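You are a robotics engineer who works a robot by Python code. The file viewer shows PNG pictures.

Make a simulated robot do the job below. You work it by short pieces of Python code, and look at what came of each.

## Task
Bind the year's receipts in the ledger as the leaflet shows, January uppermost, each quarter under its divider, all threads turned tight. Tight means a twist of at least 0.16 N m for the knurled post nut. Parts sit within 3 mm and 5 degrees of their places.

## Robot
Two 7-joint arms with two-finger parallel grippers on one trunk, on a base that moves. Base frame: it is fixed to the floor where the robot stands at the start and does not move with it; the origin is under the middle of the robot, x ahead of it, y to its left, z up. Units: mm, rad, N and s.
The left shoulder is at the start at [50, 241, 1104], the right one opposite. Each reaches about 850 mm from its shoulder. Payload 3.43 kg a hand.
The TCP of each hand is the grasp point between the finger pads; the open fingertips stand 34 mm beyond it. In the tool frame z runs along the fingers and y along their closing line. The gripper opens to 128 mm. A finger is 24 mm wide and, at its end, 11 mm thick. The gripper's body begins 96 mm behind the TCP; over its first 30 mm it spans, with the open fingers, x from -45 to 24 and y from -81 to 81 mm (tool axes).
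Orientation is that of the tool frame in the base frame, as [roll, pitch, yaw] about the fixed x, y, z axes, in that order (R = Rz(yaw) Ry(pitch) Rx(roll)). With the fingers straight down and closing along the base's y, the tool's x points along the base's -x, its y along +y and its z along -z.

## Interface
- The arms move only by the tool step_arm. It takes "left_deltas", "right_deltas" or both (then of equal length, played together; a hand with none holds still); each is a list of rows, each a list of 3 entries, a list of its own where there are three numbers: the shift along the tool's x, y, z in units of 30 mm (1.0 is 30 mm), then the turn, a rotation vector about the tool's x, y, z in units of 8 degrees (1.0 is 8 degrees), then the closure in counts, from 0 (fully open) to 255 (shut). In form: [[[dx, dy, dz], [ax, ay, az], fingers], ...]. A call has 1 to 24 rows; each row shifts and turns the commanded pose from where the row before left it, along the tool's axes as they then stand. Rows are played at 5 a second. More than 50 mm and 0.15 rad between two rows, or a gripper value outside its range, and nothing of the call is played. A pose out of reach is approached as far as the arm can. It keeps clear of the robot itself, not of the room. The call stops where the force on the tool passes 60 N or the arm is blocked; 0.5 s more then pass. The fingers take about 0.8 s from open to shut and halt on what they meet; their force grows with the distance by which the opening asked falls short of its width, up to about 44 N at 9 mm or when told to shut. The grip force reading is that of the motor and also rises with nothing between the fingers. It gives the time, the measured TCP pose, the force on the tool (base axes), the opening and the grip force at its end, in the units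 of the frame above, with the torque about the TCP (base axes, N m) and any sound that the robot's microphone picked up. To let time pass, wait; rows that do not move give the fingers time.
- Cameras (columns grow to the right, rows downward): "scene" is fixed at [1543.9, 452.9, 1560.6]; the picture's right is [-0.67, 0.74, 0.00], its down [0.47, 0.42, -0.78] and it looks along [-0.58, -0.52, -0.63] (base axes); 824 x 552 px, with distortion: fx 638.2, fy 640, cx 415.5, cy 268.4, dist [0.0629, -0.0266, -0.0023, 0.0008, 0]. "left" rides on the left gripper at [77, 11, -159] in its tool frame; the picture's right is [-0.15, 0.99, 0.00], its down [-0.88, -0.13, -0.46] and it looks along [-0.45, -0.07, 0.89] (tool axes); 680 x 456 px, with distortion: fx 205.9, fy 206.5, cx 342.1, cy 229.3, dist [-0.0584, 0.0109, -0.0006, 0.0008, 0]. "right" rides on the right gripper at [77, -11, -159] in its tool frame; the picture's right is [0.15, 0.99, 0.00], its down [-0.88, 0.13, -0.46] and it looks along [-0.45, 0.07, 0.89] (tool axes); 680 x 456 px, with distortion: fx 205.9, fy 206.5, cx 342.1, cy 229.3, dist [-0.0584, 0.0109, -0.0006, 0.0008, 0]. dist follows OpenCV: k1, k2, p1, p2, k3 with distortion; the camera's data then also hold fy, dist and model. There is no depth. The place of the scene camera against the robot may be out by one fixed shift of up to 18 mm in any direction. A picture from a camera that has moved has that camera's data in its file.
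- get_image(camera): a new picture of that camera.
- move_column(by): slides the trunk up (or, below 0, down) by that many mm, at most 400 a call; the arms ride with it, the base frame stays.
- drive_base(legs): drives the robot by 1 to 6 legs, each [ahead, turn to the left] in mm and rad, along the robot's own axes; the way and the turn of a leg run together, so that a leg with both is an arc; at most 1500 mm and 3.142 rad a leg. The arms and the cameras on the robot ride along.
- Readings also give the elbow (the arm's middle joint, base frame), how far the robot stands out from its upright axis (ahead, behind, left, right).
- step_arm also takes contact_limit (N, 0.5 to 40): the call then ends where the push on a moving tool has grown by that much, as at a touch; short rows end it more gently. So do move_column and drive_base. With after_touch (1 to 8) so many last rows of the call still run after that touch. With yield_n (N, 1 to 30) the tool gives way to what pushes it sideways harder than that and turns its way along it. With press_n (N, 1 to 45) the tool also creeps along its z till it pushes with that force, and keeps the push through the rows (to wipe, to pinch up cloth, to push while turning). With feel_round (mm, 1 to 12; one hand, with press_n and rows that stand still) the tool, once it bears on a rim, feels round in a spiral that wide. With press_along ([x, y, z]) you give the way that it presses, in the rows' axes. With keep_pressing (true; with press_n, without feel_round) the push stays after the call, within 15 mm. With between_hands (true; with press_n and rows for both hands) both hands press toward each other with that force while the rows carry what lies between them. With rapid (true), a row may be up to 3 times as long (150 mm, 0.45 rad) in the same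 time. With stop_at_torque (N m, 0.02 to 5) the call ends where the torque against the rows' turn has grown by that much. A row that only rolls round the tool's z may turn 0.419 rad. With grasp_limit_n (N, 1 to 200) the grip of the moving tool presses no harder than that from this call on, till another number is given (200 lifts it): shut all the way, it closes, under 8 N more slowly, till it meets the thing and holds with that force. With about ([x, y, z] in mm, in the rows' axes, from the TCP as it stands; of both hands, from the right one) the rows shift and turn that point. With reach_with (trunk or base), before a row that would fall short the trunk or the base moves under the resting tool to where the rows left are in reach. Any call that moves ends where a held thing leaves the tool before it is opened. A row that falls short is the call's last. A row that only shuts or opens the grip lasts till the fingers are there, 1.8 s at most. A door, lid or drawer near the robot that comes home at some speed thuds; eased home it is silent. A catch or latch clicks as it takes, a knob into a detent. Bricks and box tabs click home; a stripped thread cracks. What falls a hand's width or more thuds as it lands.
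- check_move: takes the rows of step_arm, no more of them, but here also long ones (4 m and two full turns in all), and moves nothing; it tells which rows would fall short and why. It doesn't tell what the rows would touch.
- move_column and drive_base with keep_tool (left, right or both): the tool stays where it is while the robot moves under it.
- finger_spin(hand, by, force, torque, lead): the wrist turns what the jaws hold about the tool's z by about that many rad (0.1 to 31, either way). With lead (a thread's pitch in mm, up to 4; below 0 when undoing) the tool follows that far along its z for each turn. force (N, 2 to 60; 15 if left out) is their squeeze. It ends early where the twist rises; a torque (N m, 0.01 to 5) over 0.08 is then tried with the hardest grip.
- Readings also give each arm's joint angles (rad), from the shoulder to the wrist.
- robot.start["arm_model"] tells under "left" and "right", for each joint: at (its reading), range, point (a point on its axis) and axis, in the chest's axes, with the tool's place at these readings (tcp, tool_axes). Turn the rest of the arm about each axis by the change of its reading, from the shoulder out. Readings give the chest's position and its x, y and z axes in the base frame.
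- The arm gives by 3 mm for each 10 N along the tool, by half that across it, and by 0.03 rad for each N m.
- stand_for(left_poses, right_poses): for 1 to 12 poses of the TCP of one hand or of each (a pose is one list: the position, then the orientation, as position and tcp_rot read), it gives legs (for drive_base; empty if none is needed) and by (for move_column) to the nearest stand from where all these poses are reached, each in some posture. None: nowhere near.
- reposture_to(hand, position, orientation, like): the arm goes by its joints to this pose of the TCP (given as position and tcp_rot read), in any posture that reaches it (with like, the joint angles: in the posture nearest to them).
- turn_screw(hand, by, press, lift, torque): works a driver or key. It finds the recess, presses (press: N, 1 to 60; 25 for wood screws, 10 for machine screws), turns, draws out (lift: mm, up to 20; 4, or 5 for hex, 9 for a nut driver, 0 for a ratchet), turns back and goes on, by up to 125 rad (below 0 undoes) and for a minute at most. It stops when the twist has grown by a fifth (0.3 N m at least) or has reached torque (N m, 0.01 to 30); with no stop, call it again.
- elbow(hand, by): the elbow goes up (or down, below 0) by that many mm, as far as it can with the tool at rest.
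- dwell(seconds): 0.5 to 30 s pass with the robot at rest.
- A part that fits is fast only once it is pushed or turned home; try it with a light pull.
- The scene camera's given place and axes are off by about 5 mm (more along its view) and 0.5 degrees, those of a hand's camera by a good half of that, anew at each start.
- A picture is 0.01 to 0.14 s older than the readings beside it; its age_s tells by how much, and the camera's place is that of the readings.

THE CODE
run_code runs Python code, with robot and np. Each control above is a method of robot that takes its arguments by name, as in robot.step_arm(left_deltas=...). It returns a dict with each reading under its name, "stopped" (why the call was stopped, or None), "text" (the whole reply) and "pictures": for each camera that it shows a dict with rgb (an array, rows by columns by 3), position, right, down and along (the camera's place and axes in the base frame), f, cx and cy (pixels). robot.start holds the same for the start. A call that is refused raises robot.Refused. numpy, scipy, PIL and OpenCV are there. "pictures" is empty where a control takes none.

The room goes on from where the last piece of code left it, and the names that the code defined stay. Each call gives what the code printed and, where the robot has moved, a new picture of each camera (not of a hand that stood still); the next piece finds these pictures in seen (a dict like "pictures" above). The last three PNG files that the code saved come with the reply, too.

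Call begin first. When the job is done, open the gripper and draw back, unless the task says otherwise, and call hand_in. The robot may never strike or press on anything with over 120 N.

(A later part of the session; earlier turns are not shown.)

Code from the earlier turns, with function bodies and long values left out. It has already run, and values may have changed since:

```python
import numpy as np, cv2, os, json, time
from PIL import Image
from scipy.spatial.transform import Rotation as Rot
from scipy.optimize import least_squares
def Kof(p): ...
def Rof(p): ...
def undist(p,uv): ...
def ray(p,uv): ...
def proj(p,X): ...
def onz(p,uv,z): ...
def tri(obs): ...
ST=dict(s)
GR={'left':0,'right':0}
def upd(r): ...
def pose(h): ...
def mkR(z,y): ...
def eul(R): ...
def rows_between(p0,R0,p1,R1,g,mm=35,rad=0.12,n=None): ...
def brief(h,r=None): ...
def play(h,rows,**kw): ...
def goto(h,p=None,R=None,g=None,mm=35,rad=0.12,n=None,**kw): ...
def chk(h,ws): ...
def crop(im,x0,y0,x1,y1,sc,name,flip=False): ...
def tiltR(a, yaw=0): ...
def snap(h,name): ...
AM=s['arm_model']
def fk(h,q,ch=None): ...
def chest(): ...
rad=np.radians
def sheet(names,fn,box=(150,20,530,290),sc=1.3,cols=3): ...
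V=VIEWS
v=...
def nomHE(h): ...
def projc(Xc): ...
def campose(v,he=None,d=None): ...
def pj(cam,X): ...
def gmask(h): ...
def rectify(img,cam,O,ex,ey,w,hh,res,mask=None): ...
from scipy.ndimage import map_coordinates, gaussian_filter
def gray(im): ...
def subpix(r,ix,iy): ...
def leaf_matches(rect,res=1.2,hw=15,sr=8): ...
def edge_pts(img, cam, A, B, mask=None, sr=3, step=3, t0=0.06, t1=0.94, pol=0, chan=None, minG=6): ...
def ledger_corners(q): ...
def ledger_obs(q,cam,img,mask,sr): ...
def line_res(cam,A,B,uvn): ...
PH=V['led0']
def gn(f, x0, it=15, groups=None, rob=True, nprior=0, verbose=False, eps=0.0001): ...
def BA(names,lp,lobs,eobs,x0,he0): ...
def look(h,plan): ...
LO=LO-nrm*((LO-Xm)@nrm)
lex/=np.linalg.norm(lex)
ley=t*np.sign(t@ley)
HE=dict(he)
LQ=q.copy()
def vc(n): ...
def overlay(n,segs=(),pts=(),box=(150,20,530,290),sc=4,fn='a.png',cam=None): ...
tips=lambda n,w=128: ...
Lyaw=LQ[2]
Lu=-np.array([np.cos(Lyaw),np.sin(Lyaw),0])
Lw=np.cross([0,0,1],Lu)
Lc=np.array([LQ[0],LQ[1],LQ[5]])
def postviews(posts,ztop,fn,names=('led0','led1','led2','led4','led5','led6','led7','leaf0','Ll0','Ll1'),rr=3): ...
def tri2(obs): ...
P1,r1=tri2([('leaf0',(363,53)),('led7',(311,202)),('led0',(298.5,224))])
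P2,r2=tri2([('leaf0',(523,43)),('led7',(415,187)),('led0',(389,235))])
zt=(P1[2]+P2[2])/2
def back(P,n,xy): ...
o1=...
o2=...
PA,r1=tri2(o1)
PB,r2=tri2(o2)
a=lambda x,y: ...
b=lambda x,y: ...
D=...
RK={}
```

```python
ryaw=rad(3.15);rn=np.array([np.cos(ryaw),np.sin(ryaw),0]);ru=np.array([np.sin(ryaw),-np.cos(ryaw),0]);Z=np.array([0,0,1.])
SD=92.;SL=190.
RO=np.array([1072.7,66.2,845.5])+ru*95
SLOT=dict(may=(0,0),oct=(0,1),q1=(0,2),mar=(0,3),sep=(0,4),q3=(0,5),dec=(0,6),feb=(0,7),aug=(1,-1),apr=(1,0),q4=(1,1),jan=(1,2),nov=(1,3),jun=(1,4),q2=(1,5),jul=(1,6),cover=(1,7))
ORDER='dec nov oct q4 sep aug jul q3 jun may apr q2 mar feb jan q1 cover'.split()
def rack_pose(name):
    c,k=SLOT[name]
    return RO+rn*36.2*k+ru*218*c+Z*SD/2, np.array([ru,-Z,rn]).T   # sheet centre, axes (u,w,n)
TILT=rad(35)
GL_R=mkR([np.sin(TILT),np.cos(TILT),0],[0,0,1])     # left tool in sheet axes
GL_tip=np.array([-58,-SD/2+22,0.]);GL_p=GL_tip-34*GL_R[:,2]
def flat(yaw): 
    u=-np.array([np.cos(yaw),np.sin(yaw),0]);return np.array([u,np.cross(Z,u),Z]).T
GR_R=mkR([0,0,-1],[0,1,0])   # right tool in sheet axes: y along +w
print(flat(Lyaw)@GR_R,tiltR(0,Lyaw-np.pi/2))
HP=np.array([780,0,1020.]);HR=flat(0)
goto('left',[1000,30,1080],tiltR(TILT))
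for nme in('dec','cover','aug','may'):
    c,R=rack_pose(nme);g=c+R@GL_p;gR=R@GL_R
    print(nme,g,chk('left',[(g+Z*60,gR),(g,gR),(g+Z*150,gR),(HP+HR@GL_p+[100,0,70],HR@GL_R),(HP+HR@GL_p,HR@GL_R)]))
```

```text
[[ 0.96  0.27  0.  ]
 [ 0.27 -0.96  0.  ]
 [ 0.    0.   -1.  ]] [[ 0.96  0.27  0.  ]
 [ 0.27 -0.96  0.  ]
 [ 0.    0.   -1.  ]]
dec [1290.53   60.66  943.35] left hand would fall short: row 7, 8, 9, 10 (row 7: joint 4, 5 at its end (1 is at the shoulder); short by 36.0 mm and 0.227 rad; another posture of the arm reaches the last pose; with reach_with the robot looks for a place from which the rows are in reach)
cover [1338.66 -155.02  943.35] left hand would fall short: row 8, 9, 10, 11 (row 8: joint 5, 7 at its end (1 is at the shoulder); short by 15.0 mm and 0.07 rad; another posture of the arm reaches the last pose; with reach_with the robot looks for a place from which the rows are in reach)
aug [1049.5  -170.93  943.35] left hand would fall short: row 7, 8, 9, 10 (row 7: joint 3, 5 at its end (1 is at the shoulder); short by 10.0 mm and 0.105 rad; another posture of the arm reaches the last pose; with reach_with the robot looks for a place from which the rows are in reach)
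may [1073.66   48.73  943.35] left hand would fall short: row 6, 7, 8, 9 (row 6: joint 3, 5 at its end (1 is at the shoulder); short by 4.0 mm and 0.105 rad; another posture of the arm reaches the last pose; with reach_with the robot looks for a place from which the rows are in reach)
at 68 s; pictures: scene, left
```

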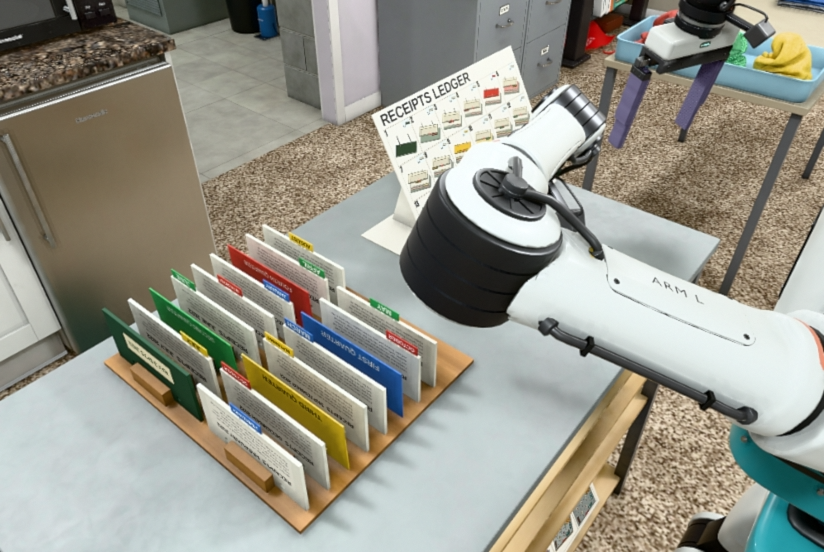

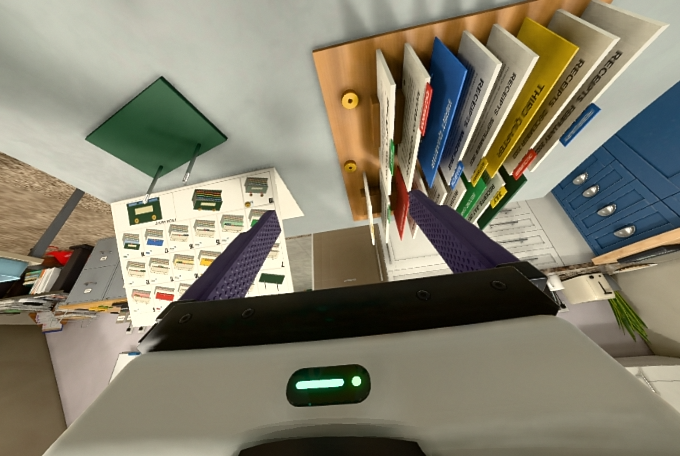

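```python
def ik(h,p,R,q0,it=30,wq=None):
    q=np.array(q0,float);lo,hi=np.array(AM[h]['range']).T
    for k in range(it):
        pp,RR,_=fk(h,q);e=np.r_[(p-pp)/300,Rot.from_matrix(R@RR.T).as_rotvec()]
        J=np.zeros((6,7))
        for j in range(7):
            q2=q.copy();q2[j]+=1e-4;p2,R2,_=fk(h,q2);J[:,j]=np.r_[(p2-pp)/300,Rot.from_matrix(R2@RR.T).as_rotvec()]/1e-4
        dq=J.T@np.linalg.solve(J@J.T+1e-4*np.eye(6),e);q=q+dq*min(1,0.3/np.abs(dq).max())
        if np.abs(e).max()<1e-3:break
    return q
def hand_pose(yaw,roll,pitch):
    # flat sheet, then tipped about its w axis (right side down) and about its u axis (hole edge down)
    return flat(rad(yaw))@Rot.from_euler('yx',[rad(roll),rad(-pitch)]).as_matrix()
t0=time.time()
for P in ([780,0,1020],[880,40,1080]):
  for yaw in (15,-20,-45,-70):
    for roll,pitch in((0,0),(20,0),(20,20),(35,10)):
        R=hand_pose(yaw,roll,pitch);p=np.array(P)+R@GL_p
        t=chk('left',[(p,R@GL_R)])
        p0,R0=pose('left');q=np.array(ST['left_joint angles'])
        rv=Rot.from_matrix(R0.T@R@GL_R).as_rotvec()
        for f in np.linspace(0,1,9)[1:]: q=ik('left',p0+f*(p-p0),R0@Rot.from_rotvec(rv*f).as_matrix(),q,6)
        print(P,yaw,roll,pitch,(R@GL_R)[:,2],q,t[:100].replace('left hand would fall short','').replace('(1 is at the shoulder)',''))
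print(time.time()-t0)
```

```text
[780, 0, 1020] 15 0 0 [-0.34 -0.94  0.  ] [ 2.01 -0.4  -2.62  2.07 -2.96  1.71 -1.86] : row 4 (row 4: the arm would meet the robot's body; short by 22.0 mm and 
[780, 0, 1020] 15 20 0 [-0.31 -0.93 -0.2 ] [ 2.21 -0.27 -2.44  2.16 -2.8   1.42 -2.28] every row is in reach
[780, 0, 1020] 15 20 20 [-0.34 -0.82 -0.46] [ 2.2   0.1  -2.22  2.14 -2.61  1.03 -2.58] every row is in reach
[780, 0, 1020] 15 35 10 [-0.26 -0.85 -0.47] [ 2.28 -0.02 -2.21  2.1  -2.45  1.07 -2.86] every row is in reach
[780, 0, 1020] -20 0 0 [-0.82 -0.57  0.  ] [ 1.85  0.33 -2.62  1.85 -4.25  1.02 -1.8 ] : row 3, 4, 5 (row 3: joint 5 at its end ; short by 
[780, 0, 1020] -20 20 0 [-0.79 -0.59 -0.2 ] [ 2.02  0.39 -2.54  1.98 -4.03  0.71 -2.19] : row 4, 5, 6 (row 4: joint 5 at its end ; short by 
[780, 0, 1020] -20 20 20 [-0.75 -0.48 -0.46] [ 2.03  0.51 -2.26  1.88 -3.17  0.11 -2.84] : row 5 (row 5: joint 5, 7 at its end ; short by 10.
[780, 0, 1020] -20 35 10 [-0.7  -0.54 -0.47] [ 2.16  0.41 -2.35  1.96 -3.26  0.26 -2.92] : row 6 (row 6: joint 5, 7 at its end ; short by 26.
[780, 0, 1020] -45 0 0 [-0.98 -0.17  0.  ] [ 1.58  0.43 -2.26  1.25 -5.4   0.91 -0.85] : row 3, 4, 5, 6 (row 3: joint 5 at its end ; short 
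[780, 0, 1020] -45 20 0 [-0.96 -0.2  -0.2 ] [ 1.79  0.46 -2.31  1.42 -5.48  0.69 -0.99] : row 3, 4, 5, 6 (row 3: joint 5 at its end ; short 
[780, 0, 1020] -45 20 20 [-0.88 -0.12 -0.46] [ 1.74  0.47 -1.95  1.32 -3.38 -0.67 -3.01] : row 5, 6 (row 5: joint 5, 7 at its end ; short by 
[780, 0, 1020] -45 35 10 [-0.86 -0.2  -0.47] [ 1.66  0.55 -1.77  1.47 -3.76 -0.56 -3.  ] : row 5, 6, 7 (row 5: joint 5, 7 at its end ; short 
[780, 0, 1020] -70 0 0 [-0.97  0.26  0.  ] [ 1.31 -0.02 -2.09  0.14 -5.83  1.66 -0.29] : row 4, 5, 6 (row 4: joint 5, 7 at its end ; short 
[780, 0, 1020] -70 20 0 [-0.95  0.23 -0.2 ] [ 1.37  0.01 -1.29  0.23 -0.52  1.6  -0.45] : row 4, 5, 6, 7 (row 4: the arm is stretched; short by 18.0 mm and 0.314 
[780, 0, 1020] -70 20 20 [-0.84  0.27 -0.46] [ 1.52 -0.01 -1.43  0.3  -0.66  1.63 -0.18] : row 4, 5, 6, 7 (row 4: joint 4 at its end ; short 
[780, 0, 1020] -70 35 10 [-0.87  0.19 -0.47] [ 1.55 -0.28 -1.46 -0.25 -0.61  1.74 -0.57] : row 4, 5, 6 (row 4: joint 4 at its end ; short by 
[880, 40, 1080] 15 0 0 [-0.34 -0.94  0.  ] [ 2.16 -0.11 -2.7   2.48 -3.18  1.85 -1.89] : row 4 (row 4: joint 3, 5 at its end ; short by 13.
[880, 40, 1080] 15 20 0 [-0.31 -0.93 -0.2 ] [ 2.38  0.1  -2.49  2.55 -2.96  1.46 -2.36] : row 5 (row 5: joint 4, 5 at its end ; short by 10.
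[880, 40, 1080] 15 20 20 [-0.34 -0.82 -0.46] [ 2.37  0.55 -2.2   2.46 -2.54  0.99 -2.82] every row is in reach
[880, 40, 1080] 15 35 10 [-0.26 -0.85 -0.47] [ 2.45  0.41 -2.18  2.43 -2.42  1.06 -3.04] every row is in reach
[880, 40, 1080] -20 0 0 [-0.82 -0.57  0.  ] [ 1.94  0.93 -2.49  2.11 -4.63  0.65 -1.74] : row 3, 4, 5 (row 3: joint 5 at its end ; short by 
[880, 40, 1080] -20 20 0 [-0.79 -0.59 -0.2 ] [ 2.05  1.02 -2.32  2.21 -4.16  0.24 -2.37] : row 4, 5, 6 (row 4: joint 5 at its end ; short by 
[880, 40, 1080] -20 20 20 [-0.75 -0.48 -0.46] [ 2.43  0.77 -2.53  2.08 -2.68 -0.11 -3.32] : row 5 (row 5: joint 5, 7 at its end ; short by 1.0
[880, 40, 1080] -20 35 10 [-0.7  -0.54 -0.47] [ 2.47  0.75 -2.51  2.16 -2.89  0.05 -3.36] : row 6 (row 6: joint 5, 7 at its end ; short by 11.
[880, 40, 1080] -45 0 0 [-0.98 -0.17  0.  ] [ 1.68  0.82 -2.14  1.53 -5.73  0.88 -0.64] : row 4, 5, 6 (row 4: joint 5, 7 at its end ; short 
[880, 40, 1080] -45 20 0 [-0.96 -0.2  -0.2 ] [ 0.92  0.8  -0.79  1.64 -4.08 -0.92 -2.89] : row 4, 5, 6 (row 4: joint 5, 7 at its end ; short 
[880, 40, 1080] -45 20 20 [-0.88 -0.12 -0.46] [ 2.15  0.65 -2.38  1.54 -2.97 -0.8  -3.27] : row 6 (row 6: joint 5, 7 at its end ; short by 8.0
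[880, 40, 1080] -45 35 10 [-0.86 -0.2  -0.47] [ 2.06  0.8  -2.13  1.67 -3.35 -0.65 -3.27] : row 5, 6, 7 (row 5: joint 5, 7 at its end ; short 
[880, 40, 1080] -70 0 0 [-0.97  0.26  0.  ] [ 1.15  0.22 -0.59  0.52 -4.09 -1.78 -3.13] : row 4, 5, 6 (row 4: joint 5, 7 at its end ; short 
[880, 40, 1080] -70 20 0 [-0.95  0.23 -0.2 ] [ 1.41  0.46 -1.38  0.81 -0.38  1.5  -0.29] : row 5, 6, 7 (row 5: joint 6 at its end ; short by 
[880, 40, 1080] -70 20 20 [-0.84  0.27 -0.46] [ 1.64 -0.21 -1.46 -0.45 -0.66  2.08 -0.34] : row 5, 6, 7 (row 5: joint 6 at its end ; short by 
[880, 40, 1080] -70 35 10 [-0.87  0.19 -0.47] [ 1.66  0.5  -1.6   0.98 -0.45  1.38 -0.27] every row is in reach
19.226048469543457
at 68 s; pictures: scene
```

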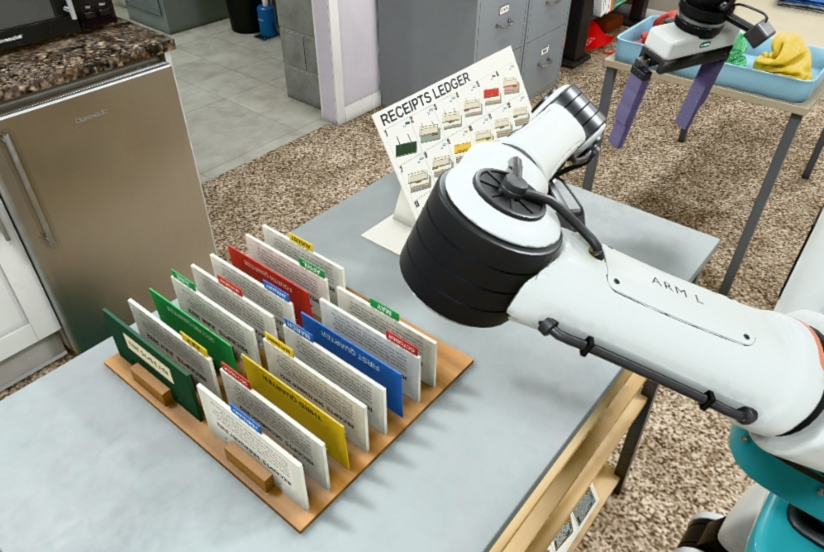

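```python
for P,ang in (([810,-20,1040],(15,20,8)),([830,-30,1050],(20,20,10)),([800,-30,1030],(15,20,12))):
    HP=np.array(P,float);HR=hand_pose(*ang);print(P,ang,HP+HR@GL_p)
    for nme in('dec','cover','aug','may'):
        c,R=rack_pose(nme);g=c+R@GL_p;gR=R@GL_R
        print(' ',nme,chk('left',[(g+Z*60,gR),(g,gR),(g+Z*150,gR),(HP+HR@GL_p+[60,0,50],HR@GL_R),(HP+HR@GL_p,HR@GL_R),(HP+HR@GL_p-50*(HR@GL_R)[:,2],HR@GL_R)])[:170])
    print('  R',chk('right',[(HP+HR[:,2]*90,HR@GR_R),(HP+HR[:,2]*28,HR@GR_R),([700,0,1000],flat(Lyaw)@GR_R),([700,0,882],flat(Lyaw)@GR_R)]))
```

```text
[810, -20, 1040] (15, 20, 8) [ 868.01   44.88 1073.47]
  dec every row is in reach
  cover every row is in reach
  aug every row is in reach
  may every row is in reach
  R every row is in reach
[830, -30, 1050] (20, 20, 10) [ 882.55   38.57 1085.11]
  dec every row is in reach
  cover every row is in reach
  aug every row is in reach
  may every row is in reach
  R right hand would fall short: row 3, 4 (row 3: the arm is stretched; short by 23.0 mm and 0.105 rad; another posture of the arm reaches the last pose; with reach_with the robot looks for a place from which the rows are in reach)
[800, -30, 1030] (15, 20, 12) [ 858.65   32.52 1066.71]
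  dec every row is in reach
  cover every row is in reach
  aug every row is in reach
  may every row is in reach
  R right hand would fall short: row 3 (row 3: the arm is stretched; short by 15.0 mm and 0.07 rad; another posture of the arm reaches the last pose; with reach_with the robot looks for a place from which the rows are in reach)
at 68 s; pictures: scene
```

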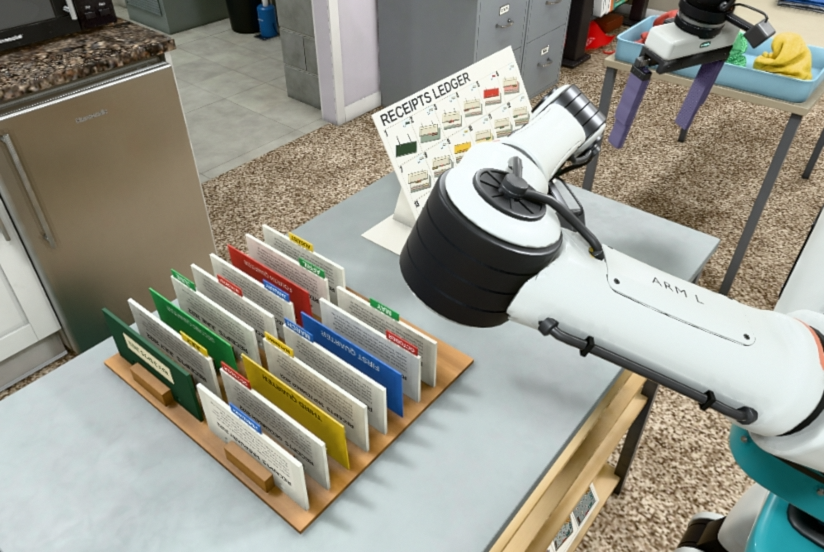

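```python
HP=np.array([810,-15,1035.]);HR=hand_pose(15,20,7)
def safe(h,ws,**kw):
    t=chk(h,ws)
    if 'every row' not in t: raise Exception(t)
    for p,R in ws:
        r=goto(h,p,R,**kw)
        if r['stopped']: raise Exception('stopped: '+str(r['stopped']))
def rackview(name,vn,fn='a.png'):
    c,R=rack_pose(name);top=c+Z*SD/2;res=5
    O=top-ru*115-rn*50
    im,ok,uv=rectify(V[vn]['rgb'],campose(V[vn]),O,ru,rn,230,100,res)
    im=im.copy()
    for u in range(-110,111,10): cv2.line(im,((u+115)*res,50*res-3),((u+115)*res,50*res+3),(255,0,255),1)
    for u in(-95,95): cv2.line(im,((u+115)*res,35*res),((u+115)*res,65*res),(255,0,255),1)
    for k in(-10,-5,5,10): cv2.line(im,(0,(50+k)*res),(40,(50+k)*res),(255,0,255),1)
    if fn: Image.fromarray(im).save(fn)
    return im
def pregrasp(name):
    c,R=rack_pose(name);g=c+R@GL_p;gR=R@GL_R
    GR['left']=0
    safe('left',[(g+Z*65+ru*10,gR)])
    snap('left','pre_'+name)
pregrasp('dec');rackview('dec','pre_dec');brief('left');print(ST['left_joint angles'])
```

```text
left t 70.3 p [1290.0, 51.8, 1009.6] rot [-3.139, 0.615, 1.627] F [-0.1, 0.3, -0.3] M [0.02, 0.0, -0.04] w 128.0 gf 0.0 stop None
[1.965, 1.41, -2.025, 2.019, -1.948, 1.004, -2.389]
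at 70 s; pictures: scene, left, a.png
```

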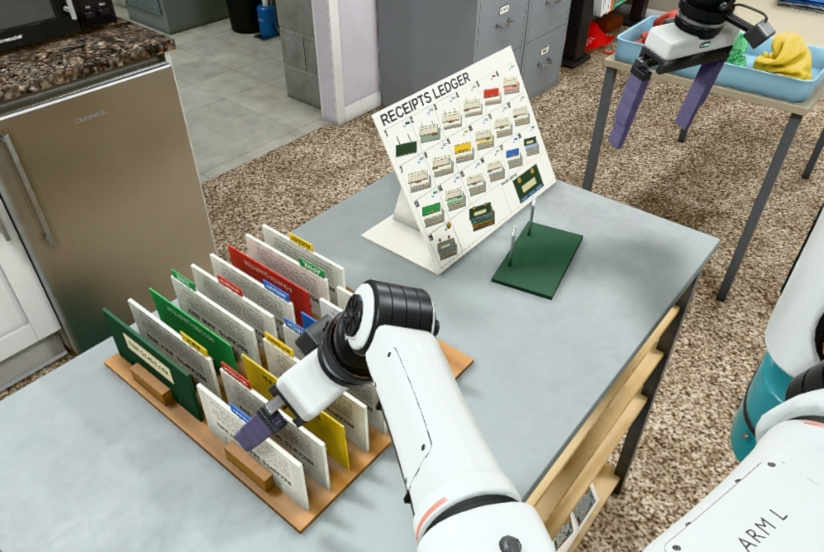

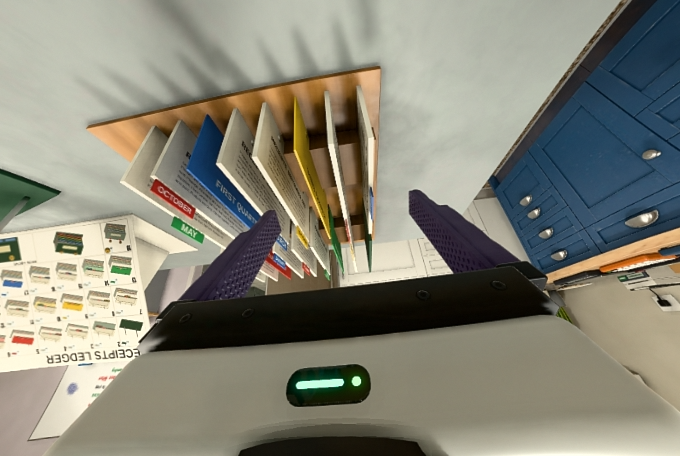

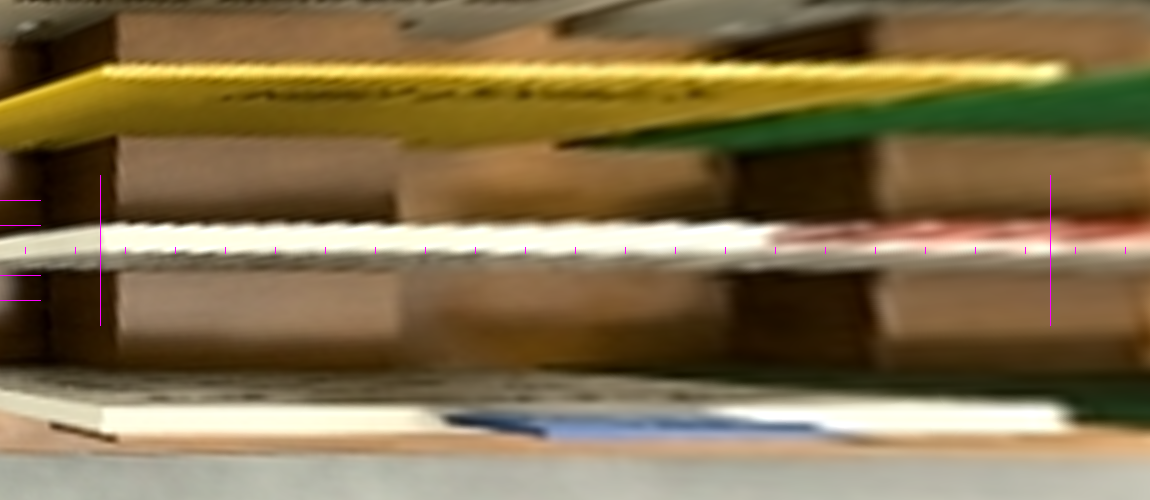

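```python
def cnt(w): return int(round(255*(1-w/128)))
def grip(h,g,n=1,**kw):
    GR[h]=g;return play(h,[[[0,0,0],[0,0,0],g]]*n,**kw)
def settle(h,p,R,tol=0.8,tries=2,**kw):
    for i in range(tries):
        p0,R0=pose(h)
        if np.linalg.norm(p-p0)<tol and np.linalg.norm(Rot.from_matrix(R0.T@R).as_rotvec())<0.005: return
        goto(h,p,R,**kw)
def descend(name,dn,w=22):
    c,R=rack_pose(name);g=c+R@GL_p+rn*dn;gR=R@GL_R
    GR['left']=cnt(w)
    goto('left',g+Z*45,gR,n=4)
    settle('left',g+Z*45,gR)
    r=goto('left',g,gR,mm=5,contact_limit=4)
    brief('left');print('err',R.T@(pose('left')[0]-g))
    if r['stopped']: raise Exception('stopped')
    return g,gR
g,gR=descend('dec',-2.4)
```

```text
left t 74.8 p [1287.2, 60.9, 944.2] rot [-3.139, 0.605, 1.622] F [0.1, 0.1, 0.8] M [0.03, -0.01, 0.02] w 22.3 gf 0.1 stop None
err [-0.42 -0.85 -0.92]
at 75 s; pictures: scene, left
```

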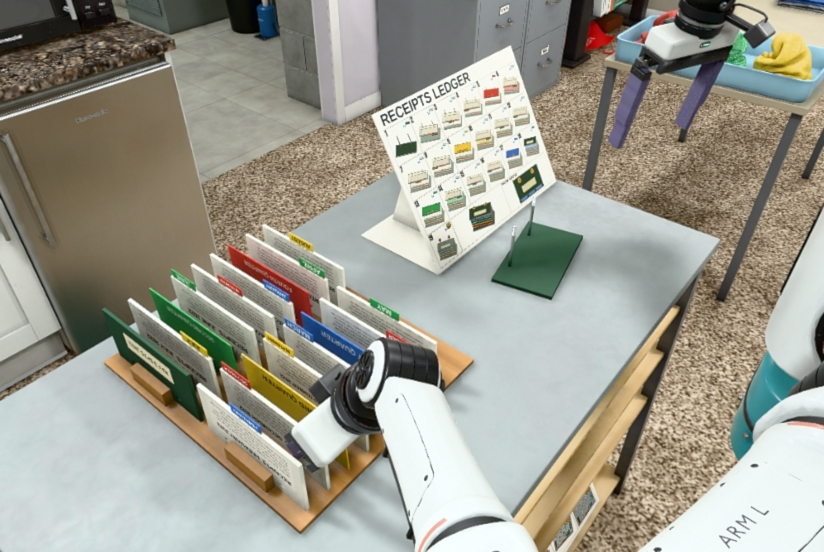

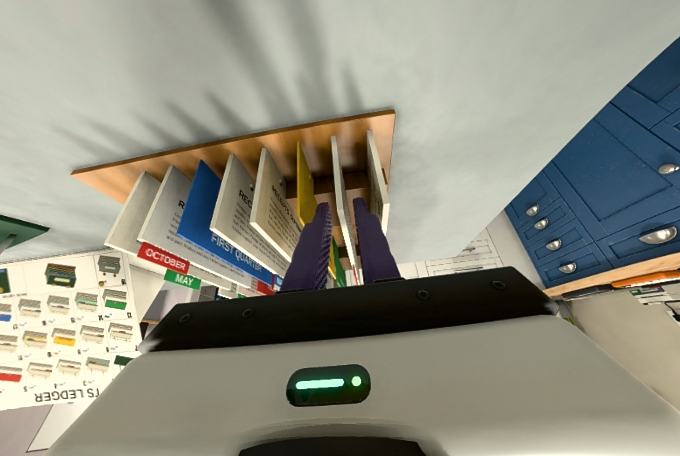

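```python
grip('left',255);brief('left')
r=goto('left',pose('left')[0]+Z*30,mm=4,contact_limit=8);brief('left')
if not r['stopped']:
    goto('left',pose('left')[0]+Z*115,mm=20);brief('left')
```

```text
left t 75.6 p [1287.2, 61.1, 944.2] rot [3.139, 0.612, 1.619] F [1.0, -0.5, 0.4] M [0.04, 0.0, 0.06] w 3.8 gf 44.4 stop None
left t 77.6 p [1286.5, 60.9, 974.0] rot [3.139, 0.611, 1.617] F [-1.0, 0.0, 0.1] M [0.07, -0.03, 0.01] w 3.8 gf 44.1 stop None
left t 79.1 p [1287.0, 58.5, 1090.4] rot [3.138, 0.609, 1.617] F [0.3, 0.9, -1.4] M [0.06, 0.0, 0.02] w 3.8 gf 43.5 stop None
at 79 s; pictures: scene, left
```

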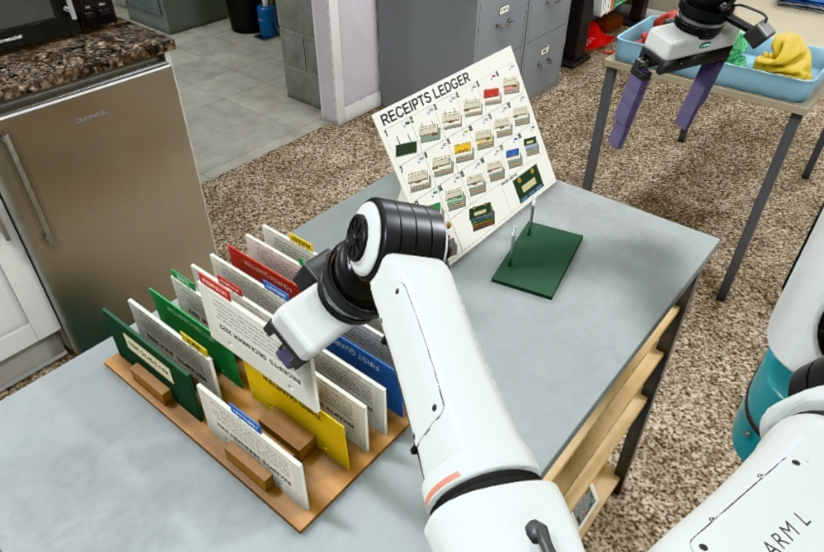

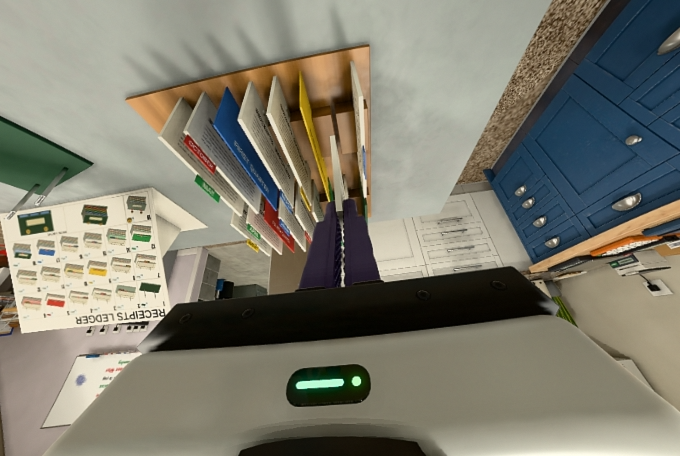

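```python
LN=np.cross(lex,ley);LN=LN*np.sign(LN[1])
def sweep(ws):
    p0,R0=pose('left');zs=[];ds=[]
    cs=np.array([[a*95,b,0] for a in(-1,1) for b in(-61,46)]);ct=(cs-GL_p)@GL_R
    for p,R in ws:
        rv=Rot.from_matrix(R0.T@R).as_rotvec()
        for f in np.linspace(0,1,15):
            X=p0+f*(p-p0)+ct@(R0@Rot.from_rotvec(rv*f).as_matrix()).T
            zs.append(X[:,2].min());m=X[:,0]<890
            if m.any(): ds.append(((X[m]-LO)@LN).min())
        p0,R0=p,R
    return min(zs),min(ds)
RPARK=np.array([690,20,1130.])
def present():
    ws=[(HP+HR@GL_p+[70,0,45],HR@GL_R),(HP+HR@GL_p,HR@GL_R)]
    z,dl=sweep(ws);print('sweep',z,dl);assert z>970 and dl>40
    safe('left',ws);settle('left',*ws[-1])
    GR['right']=0
    safe('right',[(HP+HR[:,2]*70,HR@GR_R)])
present();brief('left');brief('right');print(ST['left_joint angles'],ST['right_joint angles'])
v=snap('right','ho_dec');crop(v['rgb'],220,20,480,290,5,'a.png')
```

```text
sweep 992.2281923550141 102.90787229085213
Traceback (most recent call last):
  File "code31", line 21, in <module>
    present();brief('left');brief('right');print(ST['left_joint angles'],ST['right_joint angles'])
    ~~~~~~~^^
  File "code31", line 18, in present
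    safe('left',ws);settle('left',*ws[-1])
    ~~~~^^^^^^^^^^^
  File "code28", line 5, in safe
    if 'every row' not in t: raise Exception(t)
                             ^^^^^^^^^^^^^^^^^^
Exception: left hand would fall short: row 5, 6 (row 5: joint 5 at its end (1 is at the shoulder); short by 42.0 mm and 0.262 rad; another posture of the arm reaches the last pose; with reach_with the robot looks for a place from which the rows are in reach)
at 79 s; pictures: scene
```

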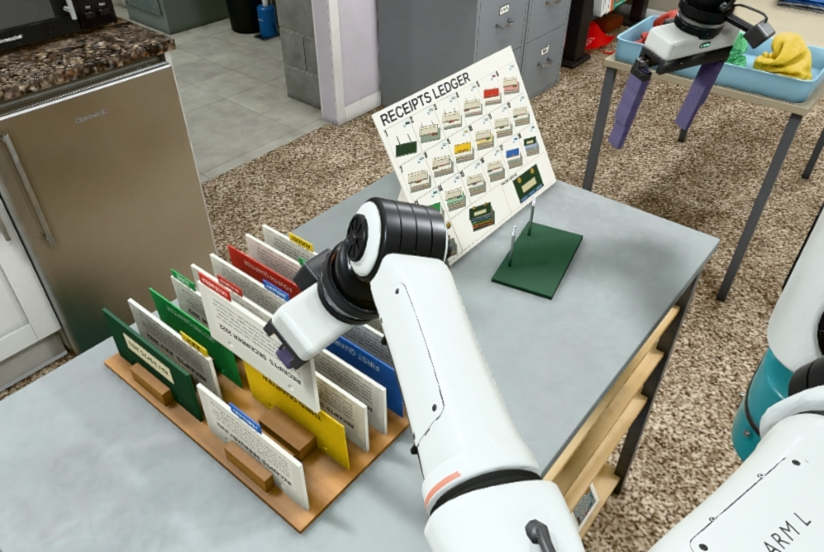

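```python
gR=pose('left')[1]
for ang in ((15,20,7),(15,22,12),(18,25,12)):
  HR=hand_pose(*ang)
  for via in ([1000,20,1095],[1000,-30,1095],[930,0,1095]):
    ws=[(np.array(via,float),gR),(HP+HR@GL_p,HR@GL_R)]
    print(ang,via,sweep(ws),chk('left',ws+[(HP+HR@GL_p-45*(HR@GL_R)[:,2],HR@GL_R)])[:150])
  print('  R',chk('right',[(HP+HR[:,2]*70,HR@GR_R),(HP+HR[:,2]*28,HR@GR_R),([700,0,1000],flat(Lyaw)@GR_R),([700,0,882],flat(Lyaw)@GR_R)]))
```

```text
(15, 20, 7) [1000, 20, 1095] (np.float64(992.2281923550141), np.float64(55.30851052024003)) every row is in reach
(15, 20, 7) [1000, -30, 1095] (np.float64(992.2281923550141), np.float64(33.70950148526388)) every row is in reach
(15, 20, 7) [930, 0, 1095] (np.float64(992.2281923550141), np.float64(28.545252784599974)) every row is in reach
  R every row is in reach
(15, 22, 12) [1000, 20, 1095] (np.float64(990.6261108683434), np.float64(49.18859204622897)) every row is in reach
(15, 22, 12) [1000, -30, 1095] (np.float64(990.6261108683434), np.float64(24.50401029197051)) every row is in reach
(15, 22, 12) [930, 0, 1095] (np.float64(990.6261108683434), np.float64(28.5623107213308)) every row is in reach
  R every row is in reach
(18, 25, 12) [1000, 20, 1095] (np.float64(986.1646735413273), np.float64(48.655271077706665)) every row is in reach
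(18, 25, 12) [1000, -30, 1095] (np.float64(986.1646735413273), np.float64(23.97068932344821)) every row is in reach
(18, 25, 12) [930, 0, 1095] (np.float64(986.1646735413273), np.float64(28.614235207664255)) every row is in reach
  R every row is in reach
at 79 s; pictures: scene
```

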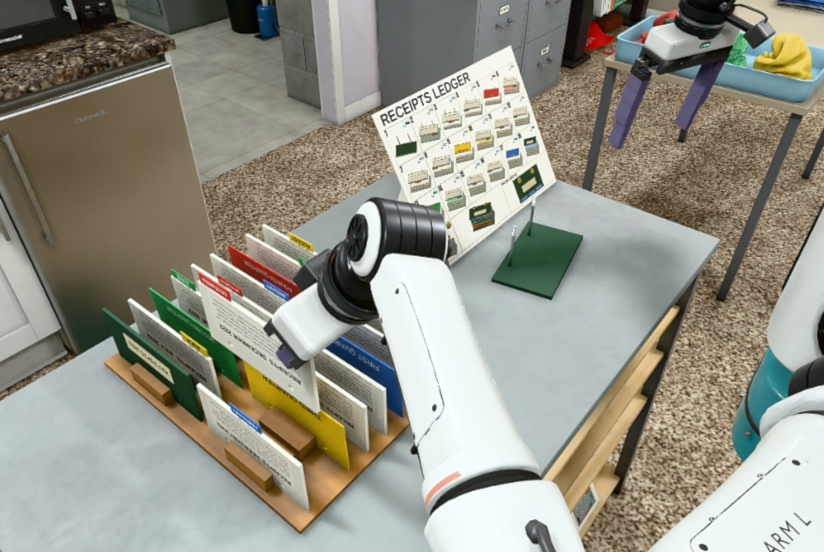

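```python
HR=hand_pose(15,22,10)
RPICK=rack_pose('dec')[1]@GL_R;VIA=np.array([1000,30,1095.])
def present():
    ws=[(VIA,RPICK),(HP+HR@GL_p,HR@GL_R)]
    z,dl=sweep(ws);assert z>970 and dl>40,(z,dl)
    safe('left',ws,rad=0.1);settle('left',*ws[-1])
    GR['right']=0
    safe('right',[(HP+HR[:,2]*70,HR@GR_R)])
present();brief('left');brief('right');print(ST['left_joint angles'],ST['right_joint angles'])
v=snap('right','ho_dec');crop(v['rgb'],220,20,480,290,5,'a.png')
```

```text
left t 89.5 p [867.7, 47.6, 1072.9] rot [1.94, -0.207, -0.426] F [0.5, -0.2, -0.7] M [0.04, -0.07, 0.02] w 3.8 gf 44.2 stop None
right t 89.5 p [789.0, -30.5, 1098.8] rot [-2.948, -0.383, 0.191] F [-0.4, 0.1, 0.6] M [0.01, 0.01, -0.03] w 127.9 gf 0.1 stop None
[2.203, 0.108, -2.306, 2.204, -2.777, 1.159, -2.581] [1.859, 0.164, -1.962, 0.564, -0.719, 1.745, -1.36]
at 89 s; pictures: scene, right, left, a.png
```

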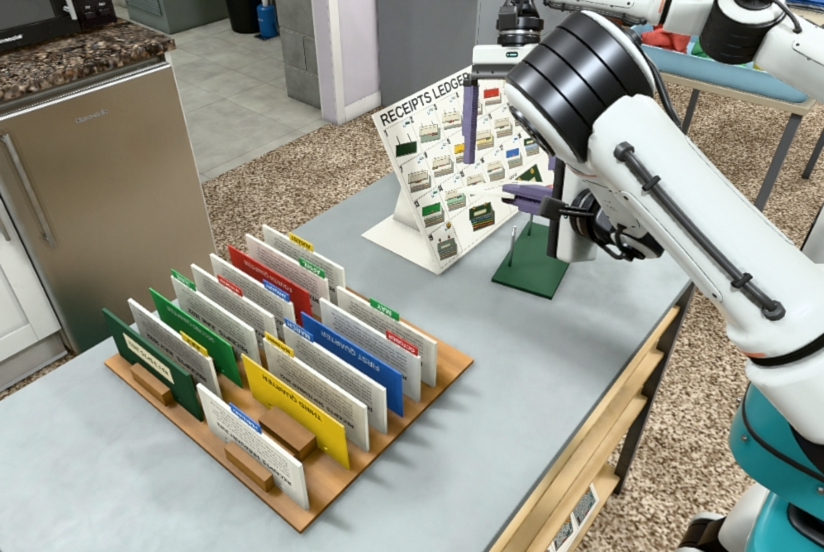

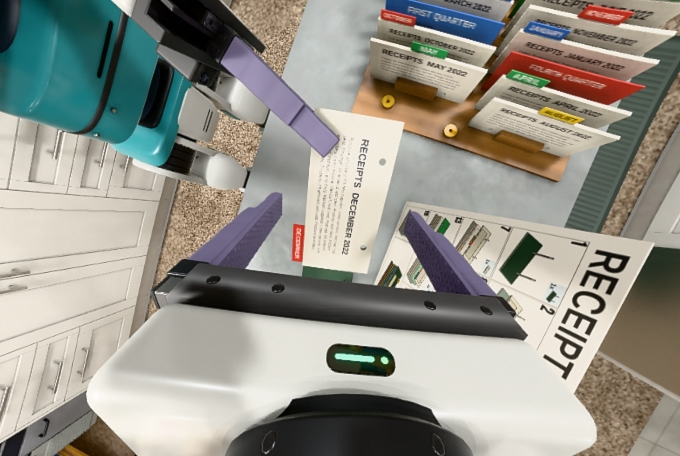

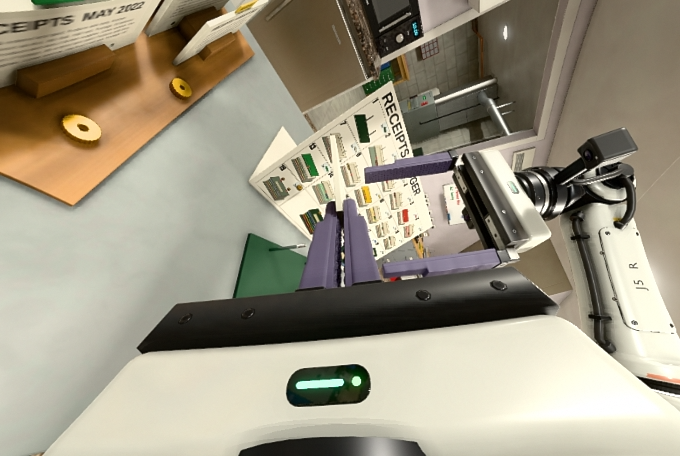

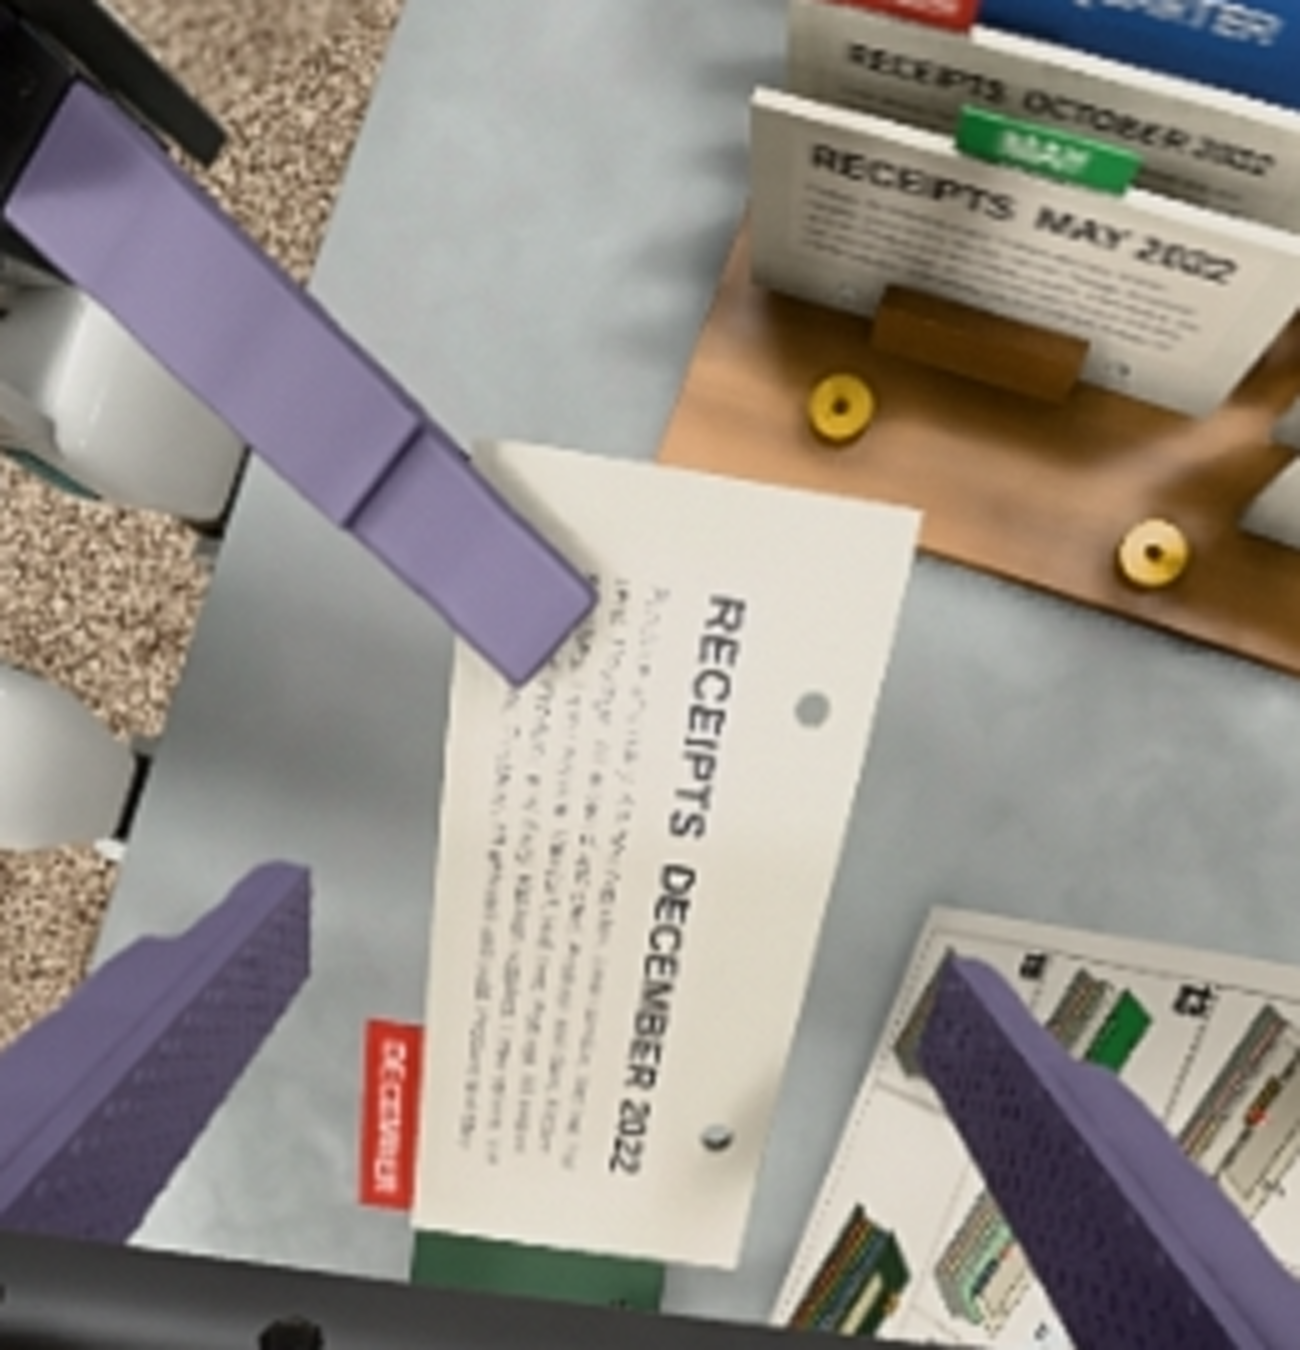

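```python
def toolcam(h): return HE[h]
def fingermask(w):
    # right camera: body and fingers at opening w
    m=np.zeros((456,680),np.uint8);cam=HE['right']
    cv2.fillPoly(m,[np.array([(150,280),(185,257),(250,267),(340,277),(440,287),(520,298),(605,420),(605,456),(80,456),(80,380)])],255)
    for sg in(-1,1):
        pts=[[x,sg*(w/2+t),z] for x in(-12.5,12.5) for t,z in((0,35),(13,35),(0,-96),(24,-96),(19,-10))]
        cv2.fillConvexPoly(m,cv2.convexHull(np.round(pj(cam,pts)).astype(np.int32)),255)
    return cv2.dilate(m,np.ones((5,5),np.uint8))
def leftmask(v):
    m=np.zeros((456,680),np.uint8);p,R=pose('left');cam=campose(v)
    pts=[p+R@np.array([x,y,z]) for x in(-15,15) for y in(-18,18) for z in(37,-90)]
    cv2.fillConvexPoly(m,cv2.convexHull(np.round(pj(cam,pts)).astype(np.int32)),255);return m
def cedges(img,cam,A,B,mask,sr,step=3,minG=10,t0=0.04,t1=0.96):
    # colour edge points across the projected segment
    a,b=pj(cam,[A,B]);n=int(max(3,np.linalg.norm(b-a)/step))
    ts=np.linspace(t0,t1,n);X=A+ts[:,None]*(B-A);uv=pj(cam,X);d=pj(cam,X+1e-3*(B-A))-uv;d/=np.linalg.norm(d,axis=1)[:,None]
    nr=np.c_[-d[:,1],d[:,0]];ss=np.arange(-sr-1,sr+1.01,0.25);out=[];F=img.astype(np.float32)
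    for t,u,nn,dd in zip(ts,uv,nr,d):
        if not(5<u[0]<674 and 5<u[1]<450): continue
        if mask is not None and mask[int(u[1]),int(u[0])]: continue
        pr=np.array([np.mean([map_coordinates(F[...,c],[u[1]+ss*nn[1]+k*dd[1],u[0]+ss*nn[0]+k*dd[0]],order=1) for k in(-1,0,1)],0) for c in range(3)])
        gr=np.linalg.norm(pr[:,4:]-pr[:,:-4],axis=0);s2=ss[2:-2];i=gr.argmax()
        if gr[i]<minG or i<2 or i>len(gr)-3: continue
        lo=max(0,i-4);hi=min(len(gr),i+5);w=np.clip(gr[lo:hi]-0.5*gr[i],0,None)
        out.append(u+nn*(w@s2[lo:hi])/w.sum())
    return out
TAB=dict(dec=1,nov=0,oct=-1,sep=1,aug=0,jul=-1,jun=1,may=0,apr=-1,mar=1,feb=0,jan=-1)
def sheet_segs(name,L_,D_):
    sg=[((-L_/2,D_/2),(L_/2,D_/2)),((-L_/2,-D_/2),(-L_/2,D_/2)),((L_/2,-D_/2),(L_/2,D_/2))]
    if name in TAB:
        c=TAB[name]*63
        if c-32>-L_/2+5: sg.append(((-L_/2,-D_/2),(c-32,-D_/2)))
        if c+32<L_/2-5: sg.append(((c+32,-D_/2),(L_/2,-D_/2)))
    else: sg.append(((-L_/2,-D_/2),(L_/2,-D_/2)))
    return np.array([[list(a)+[0],list(b)+[0]] for a,b in sg],float)
def fit_sheet(name,vn,p0,R0,mask,dims,sig=(5,5,1,.01,.01,.03,.01,.01),srs=(5,2.5,2),fn='a.png',show=True):
    # p0,R0: top face centre and axes in the right tool frame
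    cam=HE['right'];img=V[vn]['rgb'];x=np.zeros(8)
    def st(x): return p0+R0@x[:3],R0@Rot.from_rotvec(x[3:6]).as_matrix(),dims[0]+x[6],dims[1]+x[7]
    for sr in srs:
        p,R,L_,D_=st(x);S=p+sheet_segs(name,L_,D_)@R.T
        E=[np.array(cedges(img,cam,A,B,mask,sr)) for A,B in S];U=[undist(PH,e) if len(e) else None for e in E]
        def f(x):
            p,R,L_,D_=st(x);S=p+sheet_segs(name,L_,D_)@R.T
            return np.concatenate([line_res(cam,S[i,0],S[i,1],u)/(0.25*sr) for i,u in enumerate(U) if u is not None]+[x/sig])
        x,r,sd=gn(f,x,nprior=8,it=20,eps=1e-5)
    p,R,L_,D_=st(x)
    if show: print('fit',x[:3],np.degrees(x[3:6]),'dims',round(L_,2),round(D_,2),'n',[len(e) for e in E],'med',np.median(np.abs(r[:-8])*0.25*sr).round(2))
    return p,R,L_,D_
def sheet_pic(name,vn,p,R,L_,D_,holes=None,res=5,hr=3.5):
    im,ok,uv=rectify(V[vn]['rgb'],HE['right'],p-R[:,0]*115+R[:,1]*65,R[:,0],-R[:,1],230,135,res);im=im.copy()
    T=lambda a:tuple(np.round(np.array([a[0]+115,65-a[1]])*res*8).astype(int).tolist())
    for A,B in sheet_segs(name,L_,D_): cv2.line(im,T(A),T(B),(255,0,255),1,cv2.LINE_AA,3)
    for h in (holes if holes is not None else []): cv2.circle(im,T(h),int(hr*res*8),(255,0,255),1,cv2.LINE_AA,3)
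    return im
def prior_from_left(vn,th):
    pl,Rl=pose('left');R=Rl@GL_R.T;p=pl-R@GL_p+R[:,2]*th/2;v=V[vn]
    return v['tR'].T@(p-v['tp']),v['tR'].T@R
p0,R0=prior_from_left('ho_dec',5);print(p0,R0)
mk=fingermask(128)|leftmask(V['ho_dec'])
p,R,L_,D_=fit_sheet('dec','ho_dec',p0,R0,mk,(190,92),sig=(5,5,.01,.02,.02,.03,5,5))
im=sheet_pic('dec','ho_dec',p,R,L_,D_,holes=[(-54,34),(54,34)],res=6);Image.fromarray(im).save('a.png')
```

```text
[-1.93  2.22 66.07] [[-1.   -0.    0.  ]
 [-0.    1.   -0.01]
 [-0.   -0.01 -1.  ]]
fit [ 1.62 -1.67  0.  ] [-0.14  0.44  0.03] dims 191.5 90.41 n [48, 30, 21, 26] med 0.09
at 89 s; pictures: a.png
```

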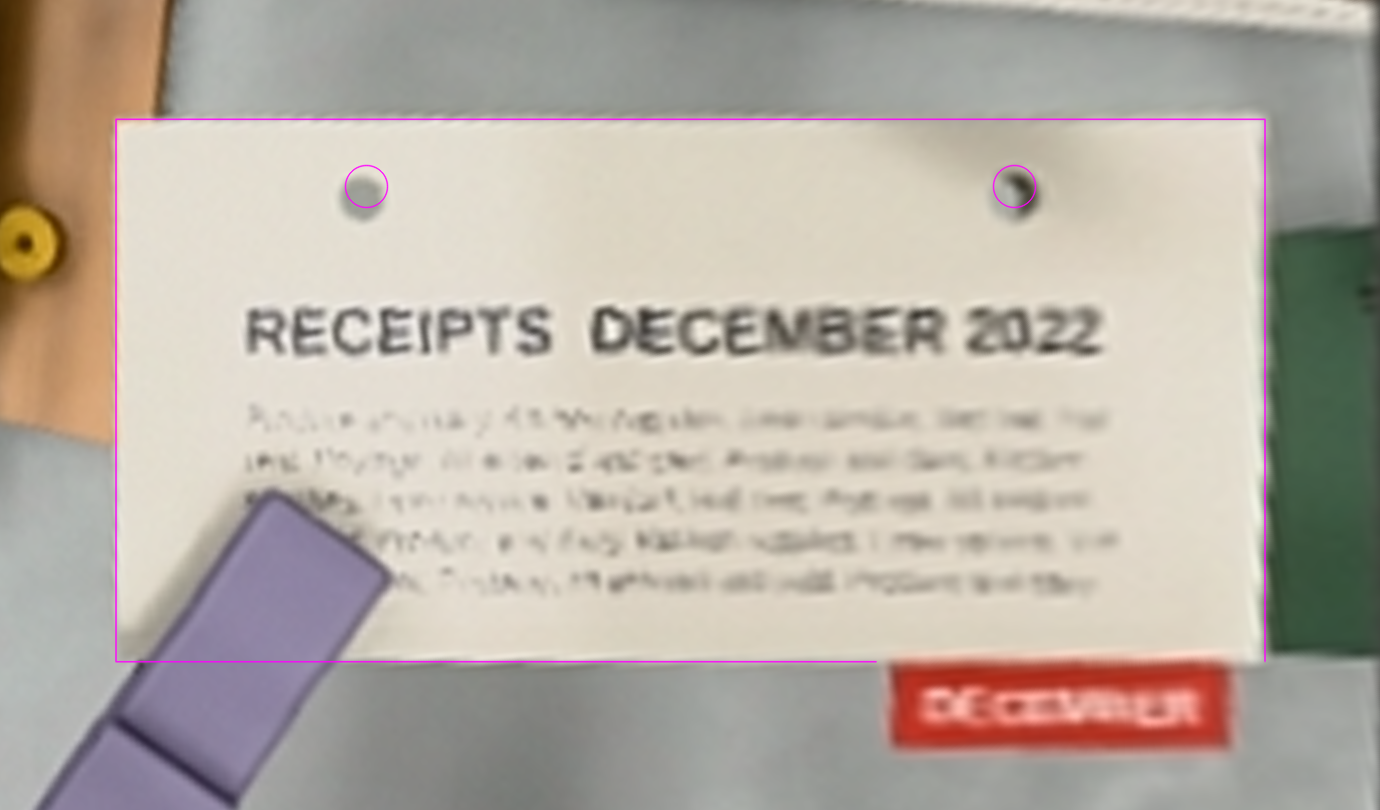

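```python
def right_to_sheet(p,R,ztop=24,ugrip=0,wgrip=0):
    # p,R: top face in the right tool frame -> move so that it sits centred, ztop along the tool
    tp,tR=pose('right');Pw=tp+tR@p;Rw=tR@R
    return Pw+Rw@np.array([ugrip,wgrip,ztop]),Rw@GR_R
tp_,tR_=right_to_sheet(p,R)
GR['right']=cnt(110)
r=goto('right',tp_,tR_,mm=6,contact_limit=4);brief('right');brief('left')
v=snap('right','ho2_dec')
p0,R0=prior_from_left('ho2_dec',5);print(p0)
p,R,L_,D_=fit_sheet('dec','ho2_dec',p0,R0,fingermask(110)|leftmask(v),(190.6,90.4),sig=(5,5,2,.01,.01,.03,.01,.3))
print(p,np.degrees(Rot.from_matrix(R@GR_R).as_rotvec()))
im=sheet_pic('dec','ho2_dec',p,R,L_,D_,holes=[(-54,32),(54,32)],res=6);Image.fromarray(im).save('a.png')
lv=robot.get_image(camera='left')['pictures']['left'];crop(lv['rgb'],280,100,480,300,5,'b.png')
```

```text
right t 91.5 p [796.2, -20.9, 1058.2] rot [-2.959, -0.386, 0.186] F [0.0, -0.4, 0.0] M [0.01, 0.03, 0.03] w 109.9 gf 0.1 stop None
left t 91.5 p [867.8, 47.4, 1072.7] rot [1.94, -0.207, -0.424] F [-0.5, -0.2, -0.7] M [0.05, -0.04, 0.01] w 3.8 gf 44.2 stop None
[ 4.99  2.3  24.53]
fit [ 2.69 -3.1  -0.23] [ 0.22  0.69 -0.05] dims 190.6 90.39 n [55, 37, 0, 33] med 0.1
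[ 2.29 -0.8  24.73] [ 0.03  0.32 -0.09]
at 92 s; pictures: scene, right, a.png, b.png
```

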